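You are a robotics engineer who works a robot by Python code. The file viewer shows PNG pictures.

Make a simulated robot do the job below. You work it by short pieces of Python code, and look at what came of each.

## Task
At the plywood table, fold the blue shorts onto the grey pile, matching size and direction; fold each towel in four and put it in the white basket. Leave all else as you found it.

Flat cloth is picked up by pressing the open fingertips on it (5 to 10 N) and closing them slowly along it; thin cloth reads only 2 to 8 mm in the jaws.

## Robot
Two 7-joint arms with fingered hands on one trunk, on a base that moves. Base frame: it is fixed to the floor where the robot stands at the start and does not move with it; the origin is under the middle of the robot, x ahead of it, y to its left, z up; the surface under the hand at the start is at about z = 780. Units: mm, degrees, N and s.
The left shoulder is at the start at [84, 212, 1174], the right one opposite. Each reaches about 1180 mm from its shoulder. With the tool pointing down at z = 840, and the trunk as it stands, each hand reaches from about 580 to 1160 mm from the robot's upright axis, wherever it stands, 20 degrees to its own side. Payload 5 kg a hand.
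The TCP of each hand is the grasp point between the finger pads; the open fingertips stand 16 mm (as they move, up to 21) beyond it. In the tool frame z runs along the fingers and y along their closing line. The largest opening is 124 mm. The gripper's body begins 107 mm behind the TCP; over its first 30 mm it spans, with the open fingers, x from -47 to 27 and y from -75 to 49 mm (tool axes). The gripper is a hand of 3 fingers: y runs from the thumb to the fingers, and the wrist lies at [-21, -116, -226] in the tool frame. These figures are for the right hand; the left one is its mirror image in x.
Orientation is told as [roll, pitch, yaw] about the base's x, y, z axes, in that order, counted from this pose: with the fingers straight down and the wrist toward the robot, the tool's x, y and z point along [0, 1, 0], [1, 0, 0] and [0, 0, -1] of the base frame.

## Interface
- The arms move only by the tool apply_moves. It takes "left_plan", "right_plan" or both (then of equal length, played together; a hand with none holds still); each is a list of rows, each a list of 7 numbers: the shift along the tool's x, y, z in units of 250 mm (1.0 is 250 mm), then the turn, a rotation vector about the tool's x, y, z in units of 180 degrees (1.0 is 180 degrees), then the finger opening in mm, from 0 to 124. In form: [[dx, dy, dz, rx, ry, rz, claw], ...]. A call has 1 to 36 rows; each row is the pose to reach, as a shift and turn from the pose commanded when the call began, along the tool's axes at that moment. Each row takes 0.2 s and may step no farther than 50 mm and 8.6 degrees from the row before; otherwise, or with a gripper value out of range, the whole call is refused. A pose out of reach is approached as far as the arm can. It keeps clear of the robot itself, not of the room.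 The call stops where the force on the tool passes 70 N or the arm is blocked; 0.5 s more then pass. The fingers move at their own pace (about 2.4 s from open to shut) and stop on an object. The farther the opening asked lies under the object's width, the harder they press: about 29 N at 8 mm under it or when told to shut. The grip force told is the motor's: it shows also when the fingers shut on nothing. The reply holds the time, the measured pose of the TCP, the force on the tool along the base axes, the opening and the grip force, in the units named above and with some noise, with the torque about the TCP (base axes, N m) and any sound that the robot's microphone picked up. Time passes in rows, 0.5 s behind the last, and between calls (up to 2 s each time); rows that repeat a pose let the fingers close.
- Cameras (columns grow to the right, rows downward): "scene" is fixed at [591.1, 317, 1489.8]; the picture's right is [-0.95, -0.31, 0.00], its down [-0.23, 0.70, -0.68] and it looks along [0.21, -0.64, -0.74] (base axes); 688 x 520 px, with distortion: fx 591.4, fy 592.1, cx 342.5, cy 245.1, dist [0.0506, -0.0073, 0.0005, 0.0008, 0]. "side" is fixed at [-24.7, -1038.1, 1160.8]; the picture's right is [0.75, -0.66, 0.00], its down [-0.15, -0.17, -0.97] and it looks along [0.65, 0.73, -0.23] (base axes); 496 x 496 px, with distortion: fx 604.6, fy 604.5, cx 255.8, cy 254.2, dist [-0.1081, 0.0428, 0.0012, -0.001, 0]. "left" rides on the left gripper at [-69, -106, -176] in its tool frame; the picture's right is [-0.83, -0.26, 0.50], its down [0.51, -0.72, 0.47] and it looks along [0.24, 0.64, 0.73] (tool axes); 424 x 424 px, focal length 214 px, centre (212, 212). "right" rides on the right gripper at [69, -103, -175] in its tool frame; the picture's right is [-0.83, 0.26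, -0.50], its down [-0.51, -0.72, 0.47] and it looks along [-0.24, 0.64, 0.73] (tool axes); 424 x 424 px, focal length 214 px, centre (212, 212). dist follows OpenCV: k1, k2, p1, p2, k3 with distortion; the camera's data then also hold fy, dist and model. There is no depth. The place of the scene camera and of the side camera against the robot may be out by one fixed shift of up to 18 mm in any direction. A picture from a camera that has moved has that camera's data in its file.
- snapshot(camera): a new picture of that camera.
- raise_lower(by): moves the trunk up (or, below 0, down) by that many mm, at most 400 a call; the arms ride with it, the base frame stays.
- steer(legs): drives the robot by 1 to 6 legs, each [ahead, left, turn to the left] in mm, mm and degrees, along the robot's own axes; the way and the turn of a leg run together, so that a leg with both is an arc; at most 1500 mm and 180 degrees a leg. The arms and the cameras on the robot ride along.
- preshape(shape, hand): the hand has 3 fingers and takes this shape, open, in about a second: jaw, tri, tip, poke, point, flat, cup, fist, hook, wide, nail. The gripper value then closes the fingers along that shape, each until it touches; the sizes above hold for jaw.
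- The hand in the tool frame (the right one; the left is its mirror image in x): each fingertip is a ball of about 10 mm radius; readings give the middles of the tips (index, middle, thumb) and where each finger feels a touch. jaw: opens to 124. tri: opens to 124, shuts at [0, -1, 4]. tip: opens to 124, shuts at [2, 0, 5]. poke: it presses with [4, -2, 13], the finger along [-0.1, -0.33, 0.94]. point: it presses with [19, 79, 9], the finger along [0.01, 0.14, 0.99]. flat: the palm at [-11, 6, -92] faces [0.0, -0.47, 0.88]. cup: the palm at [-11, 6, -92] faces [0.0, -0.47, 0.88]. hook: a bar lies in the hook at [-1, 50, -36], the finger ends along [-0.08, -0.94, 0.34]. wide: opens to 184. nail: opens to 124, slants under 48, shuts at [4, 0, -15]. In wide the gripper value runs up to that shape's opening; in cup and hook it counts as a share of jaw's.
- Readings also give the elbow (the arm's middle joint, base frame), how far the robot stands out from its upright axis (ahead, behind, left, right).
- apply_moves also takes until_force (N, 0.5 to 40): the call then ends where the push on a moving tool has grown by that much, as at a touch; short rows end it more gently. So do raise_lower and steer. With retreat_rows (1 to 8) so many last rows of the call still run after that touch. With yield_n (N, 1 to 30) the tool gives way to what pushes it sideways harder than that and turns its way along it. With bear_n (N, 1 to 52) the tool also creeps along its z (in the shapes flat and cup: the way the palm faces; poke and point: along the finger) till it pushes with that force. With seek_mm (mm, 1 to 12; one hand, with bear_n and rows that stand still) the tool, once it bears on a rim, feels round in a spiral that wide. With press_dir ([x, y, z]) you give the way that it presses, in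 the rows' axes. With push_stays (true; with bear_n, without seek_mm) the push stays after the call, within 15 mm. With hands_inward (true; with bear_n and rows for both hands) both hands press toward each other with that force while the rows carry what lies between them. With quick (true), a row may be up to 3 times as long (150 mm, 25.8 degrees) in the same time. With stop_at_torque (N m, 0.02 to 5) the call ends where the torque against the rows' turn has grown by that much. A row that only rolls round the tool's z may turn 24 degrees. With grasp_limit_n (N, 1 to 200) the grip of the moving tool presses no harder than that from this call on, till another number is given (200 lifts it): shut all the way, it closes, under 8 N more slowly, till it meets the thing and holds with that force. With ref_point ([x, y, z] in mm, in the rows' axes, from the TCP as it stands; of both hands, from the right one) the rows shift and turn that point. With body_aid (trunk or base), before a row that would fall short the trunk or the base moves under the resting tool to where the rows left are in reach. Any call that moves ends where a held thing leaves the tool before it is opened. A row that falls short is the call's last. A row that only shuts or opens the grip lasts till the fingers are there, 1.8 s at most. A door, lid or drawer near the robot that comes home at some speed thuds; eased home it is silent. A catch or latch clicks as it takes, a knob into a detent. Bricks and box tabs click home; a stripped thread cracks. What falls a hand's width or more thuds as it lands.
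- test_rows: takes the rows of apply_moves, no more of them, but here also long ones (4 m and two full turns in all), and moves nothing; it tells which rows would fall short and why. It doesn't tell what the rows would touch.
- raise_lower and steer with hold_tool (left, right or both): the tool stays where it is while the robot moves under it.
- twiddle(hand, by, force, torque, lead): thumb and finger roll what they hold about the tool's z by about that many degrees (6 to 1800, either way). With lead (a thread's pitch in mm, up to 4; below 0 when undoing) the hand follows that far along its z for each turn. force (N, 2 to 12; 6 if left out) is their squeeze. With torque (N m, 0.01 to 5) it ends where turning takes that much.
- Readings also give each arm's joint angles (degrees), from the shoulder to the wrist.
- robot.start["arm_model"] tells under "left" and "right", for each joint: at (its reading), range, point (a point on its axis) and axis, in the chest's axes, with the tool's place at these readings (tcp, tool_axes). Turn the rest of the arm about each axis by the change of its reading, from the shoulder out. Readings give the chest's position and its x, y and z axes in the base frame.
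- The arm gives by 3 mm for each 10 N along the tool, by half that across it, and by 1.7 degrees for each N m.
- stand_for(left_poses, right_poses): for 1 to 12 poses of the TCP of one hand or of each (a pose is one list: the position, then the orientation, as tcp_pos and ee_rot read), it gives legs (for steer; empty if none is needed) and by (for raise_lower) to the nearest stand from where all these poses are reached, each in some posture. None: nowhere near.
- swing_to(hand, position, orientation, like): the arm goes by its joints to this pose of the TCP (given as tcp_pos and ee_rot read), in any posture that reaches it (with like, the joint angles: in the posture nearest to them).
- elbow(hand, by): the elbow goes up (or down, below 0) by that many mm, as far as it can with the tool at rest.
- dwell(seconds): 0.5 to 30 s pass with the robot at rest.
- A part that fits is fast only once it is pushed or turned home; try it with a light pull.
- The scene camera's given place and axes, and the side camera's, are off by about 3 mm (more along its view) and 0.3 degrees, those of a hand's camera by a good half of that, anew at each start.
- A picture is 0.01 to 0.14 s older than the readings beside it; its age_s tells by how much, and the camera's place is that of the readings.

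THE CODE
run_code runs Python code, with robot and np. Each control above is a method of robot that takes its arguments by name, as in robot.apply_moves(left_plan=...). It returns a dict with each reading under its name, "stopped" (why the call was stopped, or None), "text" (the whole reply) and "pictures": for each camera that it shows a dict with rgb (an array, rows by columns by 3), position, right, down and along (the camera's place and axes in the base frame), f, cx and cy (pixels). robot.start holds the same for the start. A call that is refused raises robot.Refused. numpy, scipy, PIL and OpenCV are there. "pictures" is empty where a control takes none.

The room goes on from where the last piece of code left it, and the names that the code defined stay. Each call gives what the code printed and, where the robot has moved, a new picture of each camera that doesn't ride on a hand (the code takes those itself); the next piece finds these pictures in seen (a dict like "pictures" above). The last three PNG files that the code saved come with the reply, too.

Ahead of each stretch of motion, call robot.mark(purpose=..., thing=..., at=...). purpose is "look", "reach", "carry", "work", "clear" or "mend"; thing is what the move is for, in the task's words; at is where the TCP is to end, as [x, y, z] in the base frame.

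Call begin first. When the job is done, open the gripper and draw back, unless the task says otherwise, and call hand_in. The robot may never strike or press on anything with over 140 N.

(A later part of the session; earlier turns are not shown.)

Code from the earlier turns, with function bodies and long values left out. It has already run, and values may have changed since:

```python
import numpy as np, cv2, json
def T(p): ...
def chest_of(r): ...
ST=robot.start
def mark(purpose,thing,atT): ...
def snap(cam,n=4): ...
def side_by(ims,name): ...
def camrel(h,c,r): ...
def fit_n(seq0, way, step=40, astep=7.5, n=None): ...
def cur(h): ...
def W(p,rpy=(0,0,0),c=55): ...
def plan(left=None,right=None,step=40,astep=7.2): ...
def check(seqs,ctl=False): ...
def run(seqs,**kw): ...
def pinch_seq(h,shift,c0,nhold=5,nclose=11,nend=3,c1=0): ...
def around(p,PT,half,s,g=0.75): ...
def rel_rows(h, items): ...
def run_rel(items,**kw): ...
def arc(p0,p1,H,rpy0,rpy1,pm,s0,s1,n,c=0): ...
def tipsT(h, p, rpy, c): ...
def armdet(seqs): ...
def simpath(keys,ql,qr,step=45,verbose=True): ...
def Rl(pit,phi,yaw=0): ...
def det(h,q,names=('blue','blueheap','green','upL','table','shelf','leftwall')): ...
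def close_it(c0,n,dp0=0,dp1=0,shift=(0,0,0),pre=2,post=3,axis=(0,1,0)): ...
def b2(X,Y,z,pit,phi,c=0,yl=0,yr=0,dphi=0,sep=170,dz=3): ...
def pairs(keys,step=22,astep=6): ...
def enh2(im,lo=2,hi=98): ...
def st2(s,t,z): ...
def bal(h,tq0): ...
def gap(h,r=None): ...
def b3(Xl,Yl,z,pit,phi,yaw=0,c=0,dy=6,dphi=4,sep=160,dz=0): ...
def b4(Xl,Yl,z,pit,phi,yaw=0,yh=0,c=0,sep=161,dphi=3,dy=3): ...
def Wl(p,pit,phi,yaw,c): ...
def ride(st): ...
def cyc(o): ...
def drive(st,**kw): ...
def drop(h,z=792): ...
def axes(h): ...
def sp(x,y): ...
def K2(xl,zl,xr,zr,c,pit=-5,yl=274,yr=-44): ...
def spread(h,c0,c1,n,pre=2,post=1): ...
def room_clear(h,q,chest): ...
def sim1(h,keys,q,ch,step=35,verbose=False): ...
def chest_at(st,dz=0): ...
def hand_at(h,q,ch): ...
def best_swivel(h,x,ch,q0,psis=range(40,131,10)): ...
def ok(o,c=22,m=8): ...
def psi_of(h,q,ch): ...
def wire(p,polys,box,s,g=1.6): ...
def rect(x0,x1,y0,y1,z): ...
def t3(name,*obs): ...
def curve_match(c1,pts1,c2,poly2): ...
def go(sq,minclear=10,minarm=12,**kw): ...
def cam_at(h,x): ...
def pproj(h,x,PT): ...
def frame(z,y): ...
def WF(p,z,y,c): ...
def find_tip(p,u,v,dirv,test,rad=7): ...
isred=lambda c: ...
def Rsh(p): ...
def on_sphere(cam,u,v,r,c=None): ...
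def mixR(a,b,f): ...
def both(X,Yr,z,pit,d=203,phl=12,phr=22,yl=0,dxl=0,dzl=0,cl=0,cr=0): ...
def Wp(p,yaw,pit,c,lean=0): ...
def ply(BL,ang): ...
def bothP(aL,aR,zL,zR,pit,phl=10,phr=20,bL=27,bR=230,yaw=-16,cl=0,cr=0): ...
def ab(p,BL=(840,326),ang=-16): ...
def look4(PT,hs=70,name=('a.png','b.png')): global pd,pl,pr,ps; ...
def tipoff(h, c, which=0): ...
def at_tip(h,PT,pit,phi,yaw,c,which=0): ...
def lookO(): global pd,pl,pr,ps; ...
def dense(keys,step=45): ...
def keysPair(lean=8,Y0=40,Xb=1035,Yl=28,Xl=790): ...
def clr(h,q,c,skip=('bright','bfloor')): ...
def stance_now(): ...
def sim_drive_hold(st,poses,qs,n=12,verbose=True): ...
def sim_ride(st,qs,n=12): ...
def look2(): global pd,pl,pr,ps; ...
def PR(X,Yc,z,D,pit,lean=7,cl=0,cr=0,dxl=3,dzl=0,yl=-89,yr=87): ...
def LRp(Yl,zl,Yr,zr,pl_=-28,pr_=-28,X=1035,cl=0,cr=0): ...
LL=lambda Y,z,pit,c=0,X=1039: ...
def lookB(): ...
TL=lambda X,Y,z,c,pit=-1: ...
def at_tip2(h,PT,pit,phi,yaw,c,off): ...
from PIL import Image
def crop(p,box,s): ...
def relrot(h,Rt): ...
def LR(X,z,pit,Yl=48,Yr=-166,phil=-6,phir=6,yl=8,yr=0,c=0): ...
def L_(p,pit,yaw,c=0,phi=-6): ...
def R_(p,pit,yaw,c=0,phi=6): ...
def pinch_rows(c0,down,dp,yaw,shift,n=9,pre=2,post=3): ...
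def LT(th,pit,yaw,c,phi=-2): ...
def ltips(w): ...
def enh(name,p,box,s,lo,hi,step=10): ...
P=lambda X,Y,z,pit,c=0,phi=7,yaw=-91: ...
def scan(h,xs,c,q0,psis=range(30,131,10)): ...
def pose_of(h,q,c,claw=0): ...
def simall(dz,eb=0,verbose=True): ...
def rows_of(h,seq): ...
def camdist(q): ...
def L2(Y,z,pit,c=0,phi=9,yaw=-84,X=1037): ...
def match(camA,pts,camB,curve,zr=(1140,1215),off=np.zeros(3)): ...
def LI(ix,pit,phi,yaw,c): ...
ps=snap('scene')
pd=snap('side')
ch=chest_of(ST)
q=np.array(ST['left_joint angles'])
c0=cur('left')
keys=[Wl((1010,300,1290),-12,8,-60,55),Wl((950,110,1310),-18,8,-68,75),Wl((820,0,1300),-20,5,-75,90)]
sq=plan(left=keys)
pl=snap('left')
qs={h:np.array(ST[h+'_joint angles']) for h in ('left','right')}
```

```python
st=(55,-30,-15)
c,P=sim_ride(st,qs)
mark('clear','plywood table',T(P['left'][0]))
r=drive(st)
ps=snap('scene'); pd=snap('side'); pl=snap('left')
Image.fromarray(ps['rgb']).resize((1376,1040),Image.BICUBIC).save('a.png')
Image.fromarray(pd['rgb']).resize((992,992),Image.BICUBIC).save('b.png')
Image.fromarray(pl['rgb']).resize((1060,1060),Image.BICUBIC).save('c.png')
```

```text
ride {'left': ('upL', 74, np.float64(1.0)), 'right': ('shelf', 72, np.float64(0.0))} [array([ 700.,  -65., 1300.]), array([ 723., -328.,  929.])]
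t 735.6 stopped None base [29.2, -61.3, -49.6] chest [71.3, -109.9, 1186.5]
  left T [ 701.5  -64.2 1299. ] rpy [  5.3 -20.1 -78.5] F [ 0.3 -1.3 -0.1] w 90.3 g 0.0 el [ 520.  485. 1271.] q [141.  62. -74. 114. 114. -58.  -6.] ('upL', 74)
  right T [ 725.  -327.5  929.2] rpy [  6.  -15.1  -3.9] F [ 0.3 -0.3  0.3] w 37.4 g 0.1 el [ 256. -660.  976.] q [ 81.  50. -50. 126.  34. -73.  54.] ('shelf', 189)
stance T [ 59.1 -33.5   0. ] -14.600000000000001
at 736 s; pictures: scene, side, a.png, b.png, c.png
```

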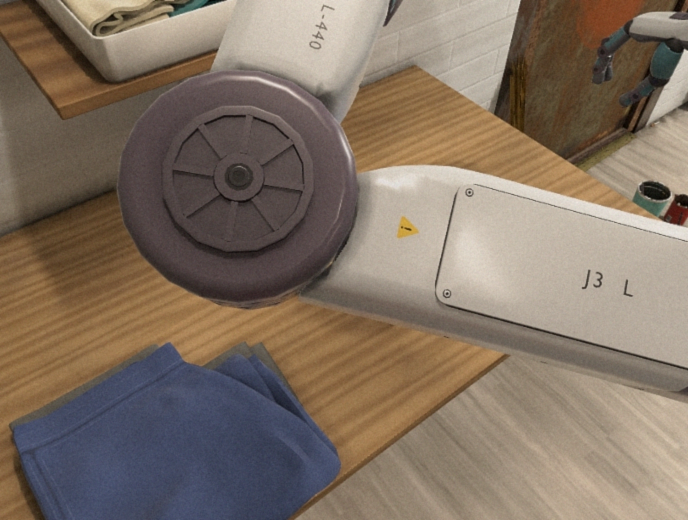

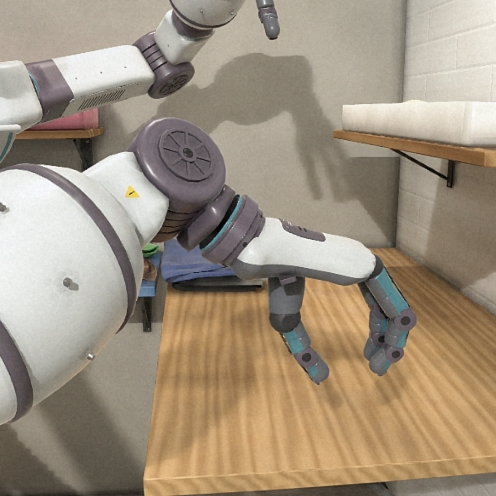

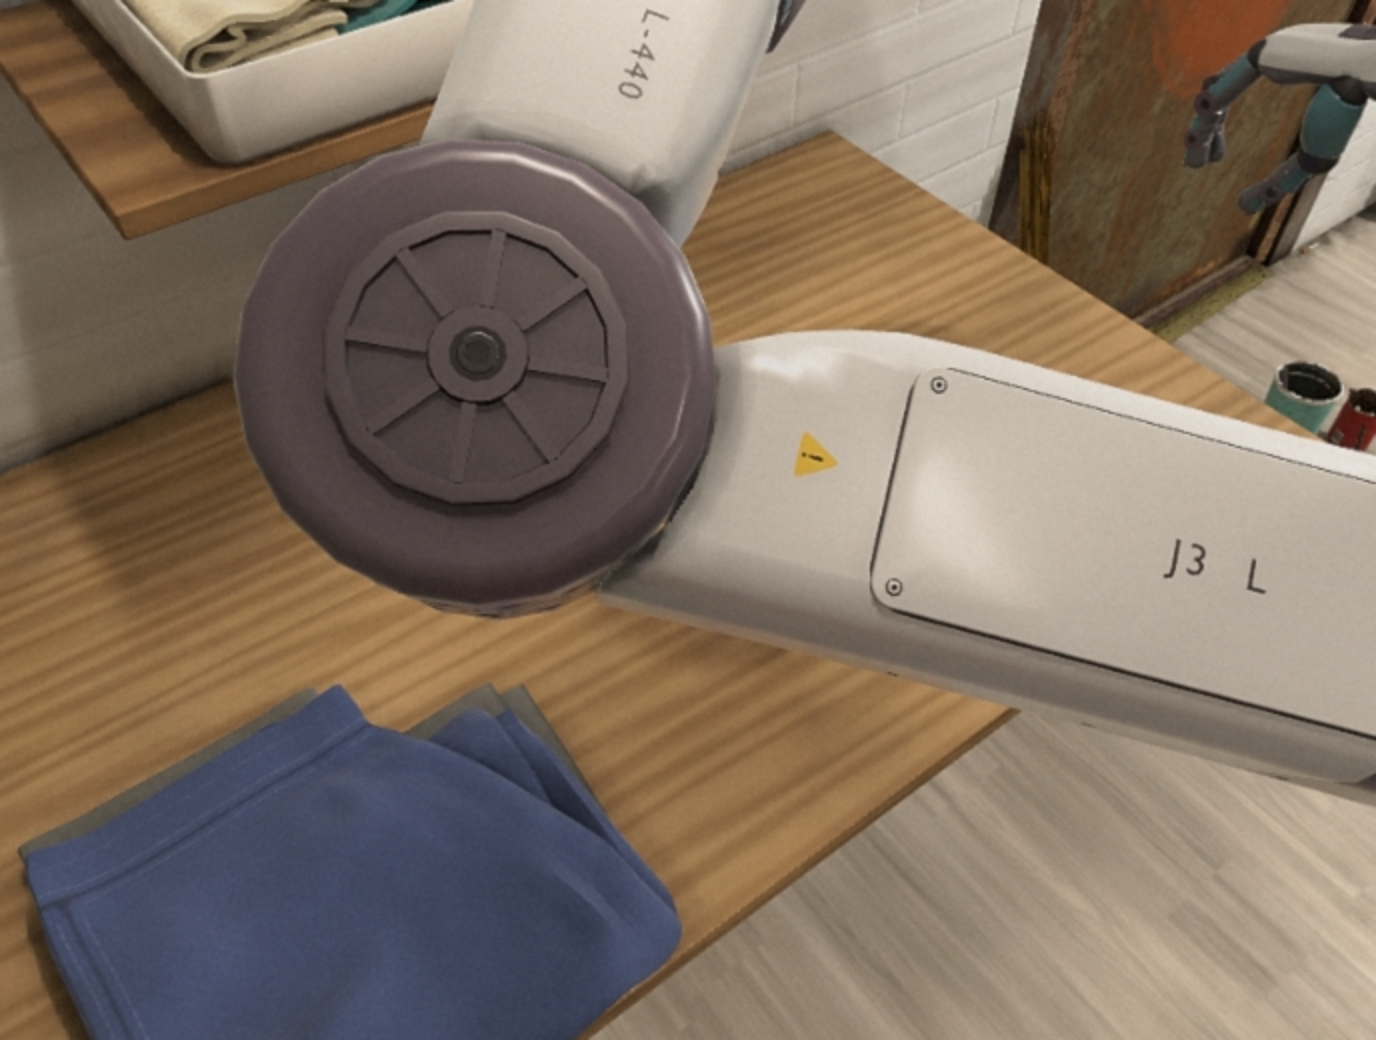

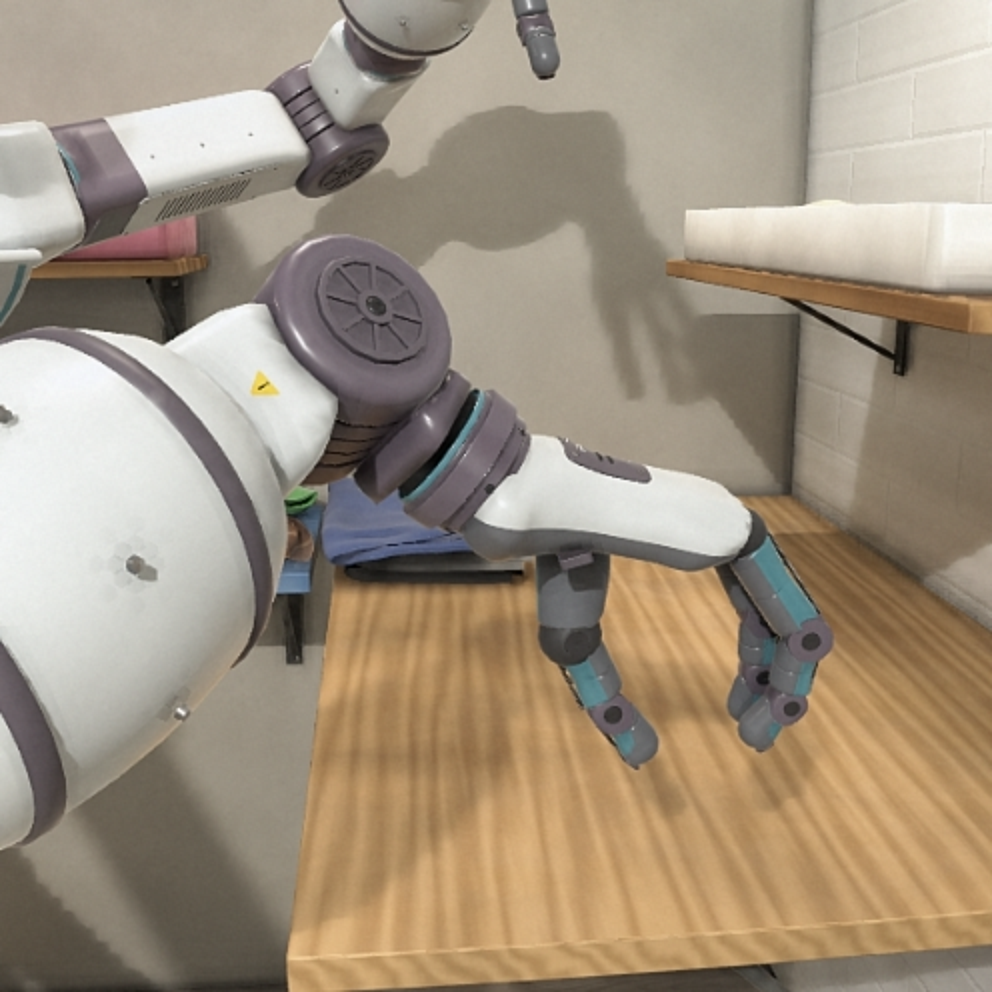

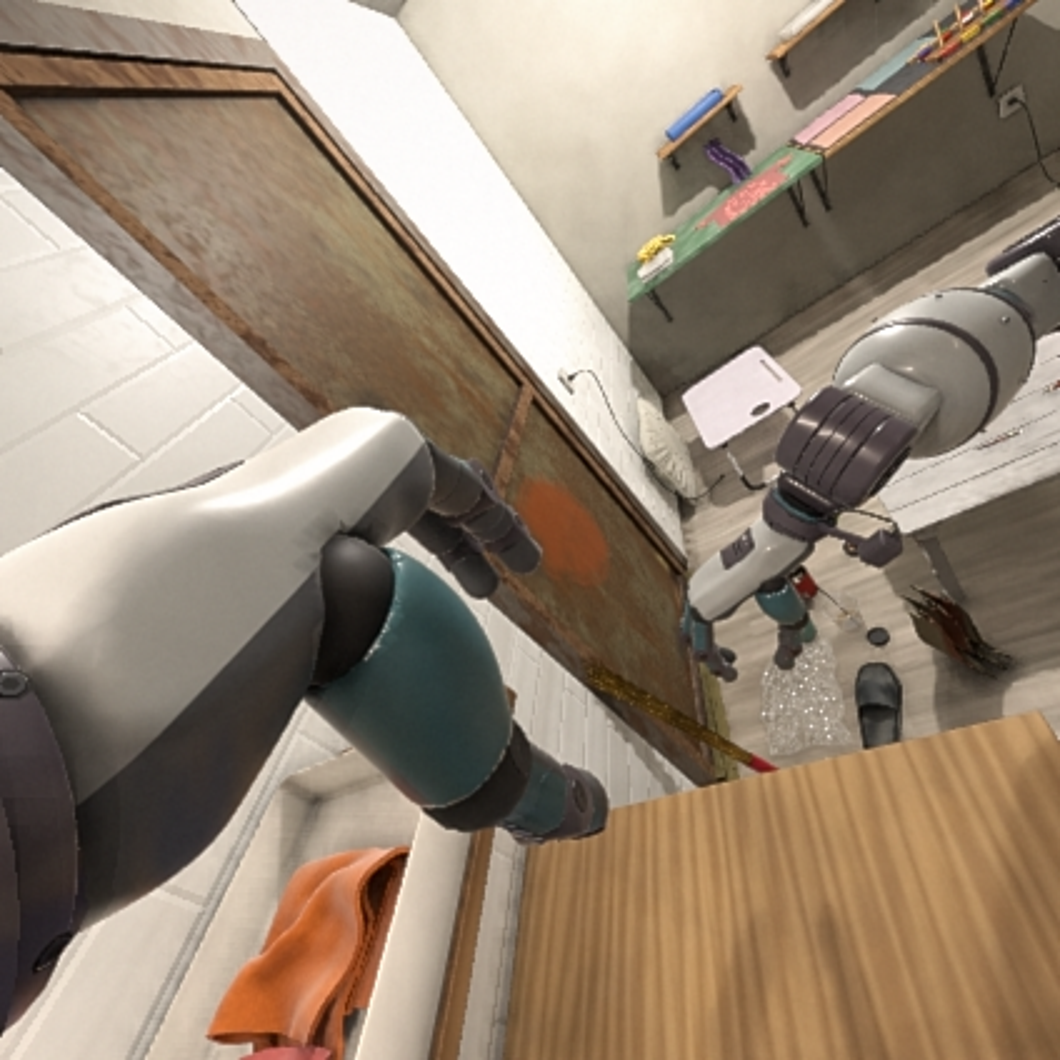

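```python
p0=robot.start['pictures']
a=np.hstack([np.asarray(p0['scene']['rgb']),np.asarray(ps['rgb'])]).astype(np.uint8)
b=np.hstack([np.asarray(p0['side']['rgb']),np.asarray(pd['rgb'])]).astype(np.uint8)
Image.fromarray(a).save('a.png')
Image.fromarray(b).resize((1488,744),Image.BICUBIC).save('b.png')
```

```text
at 736 s; pictures: a.png, b.png
```

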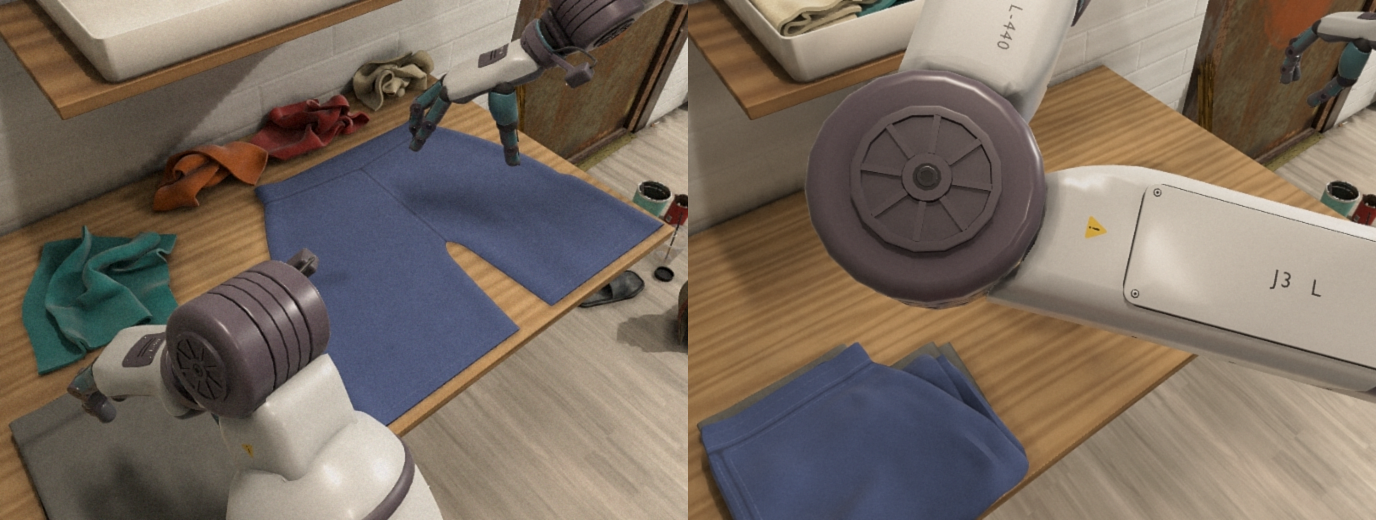

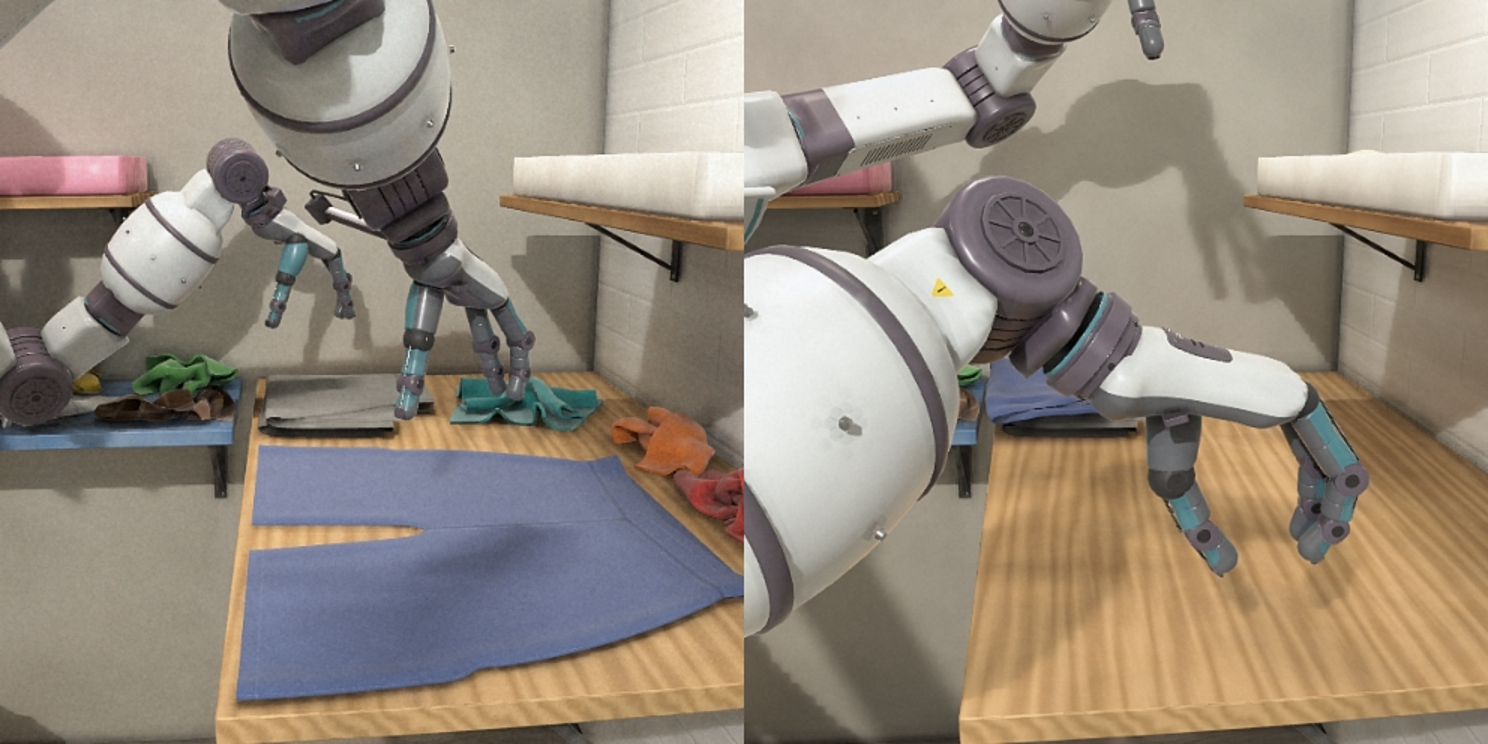

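Request:
hand_in()

```text
Handed in.
```

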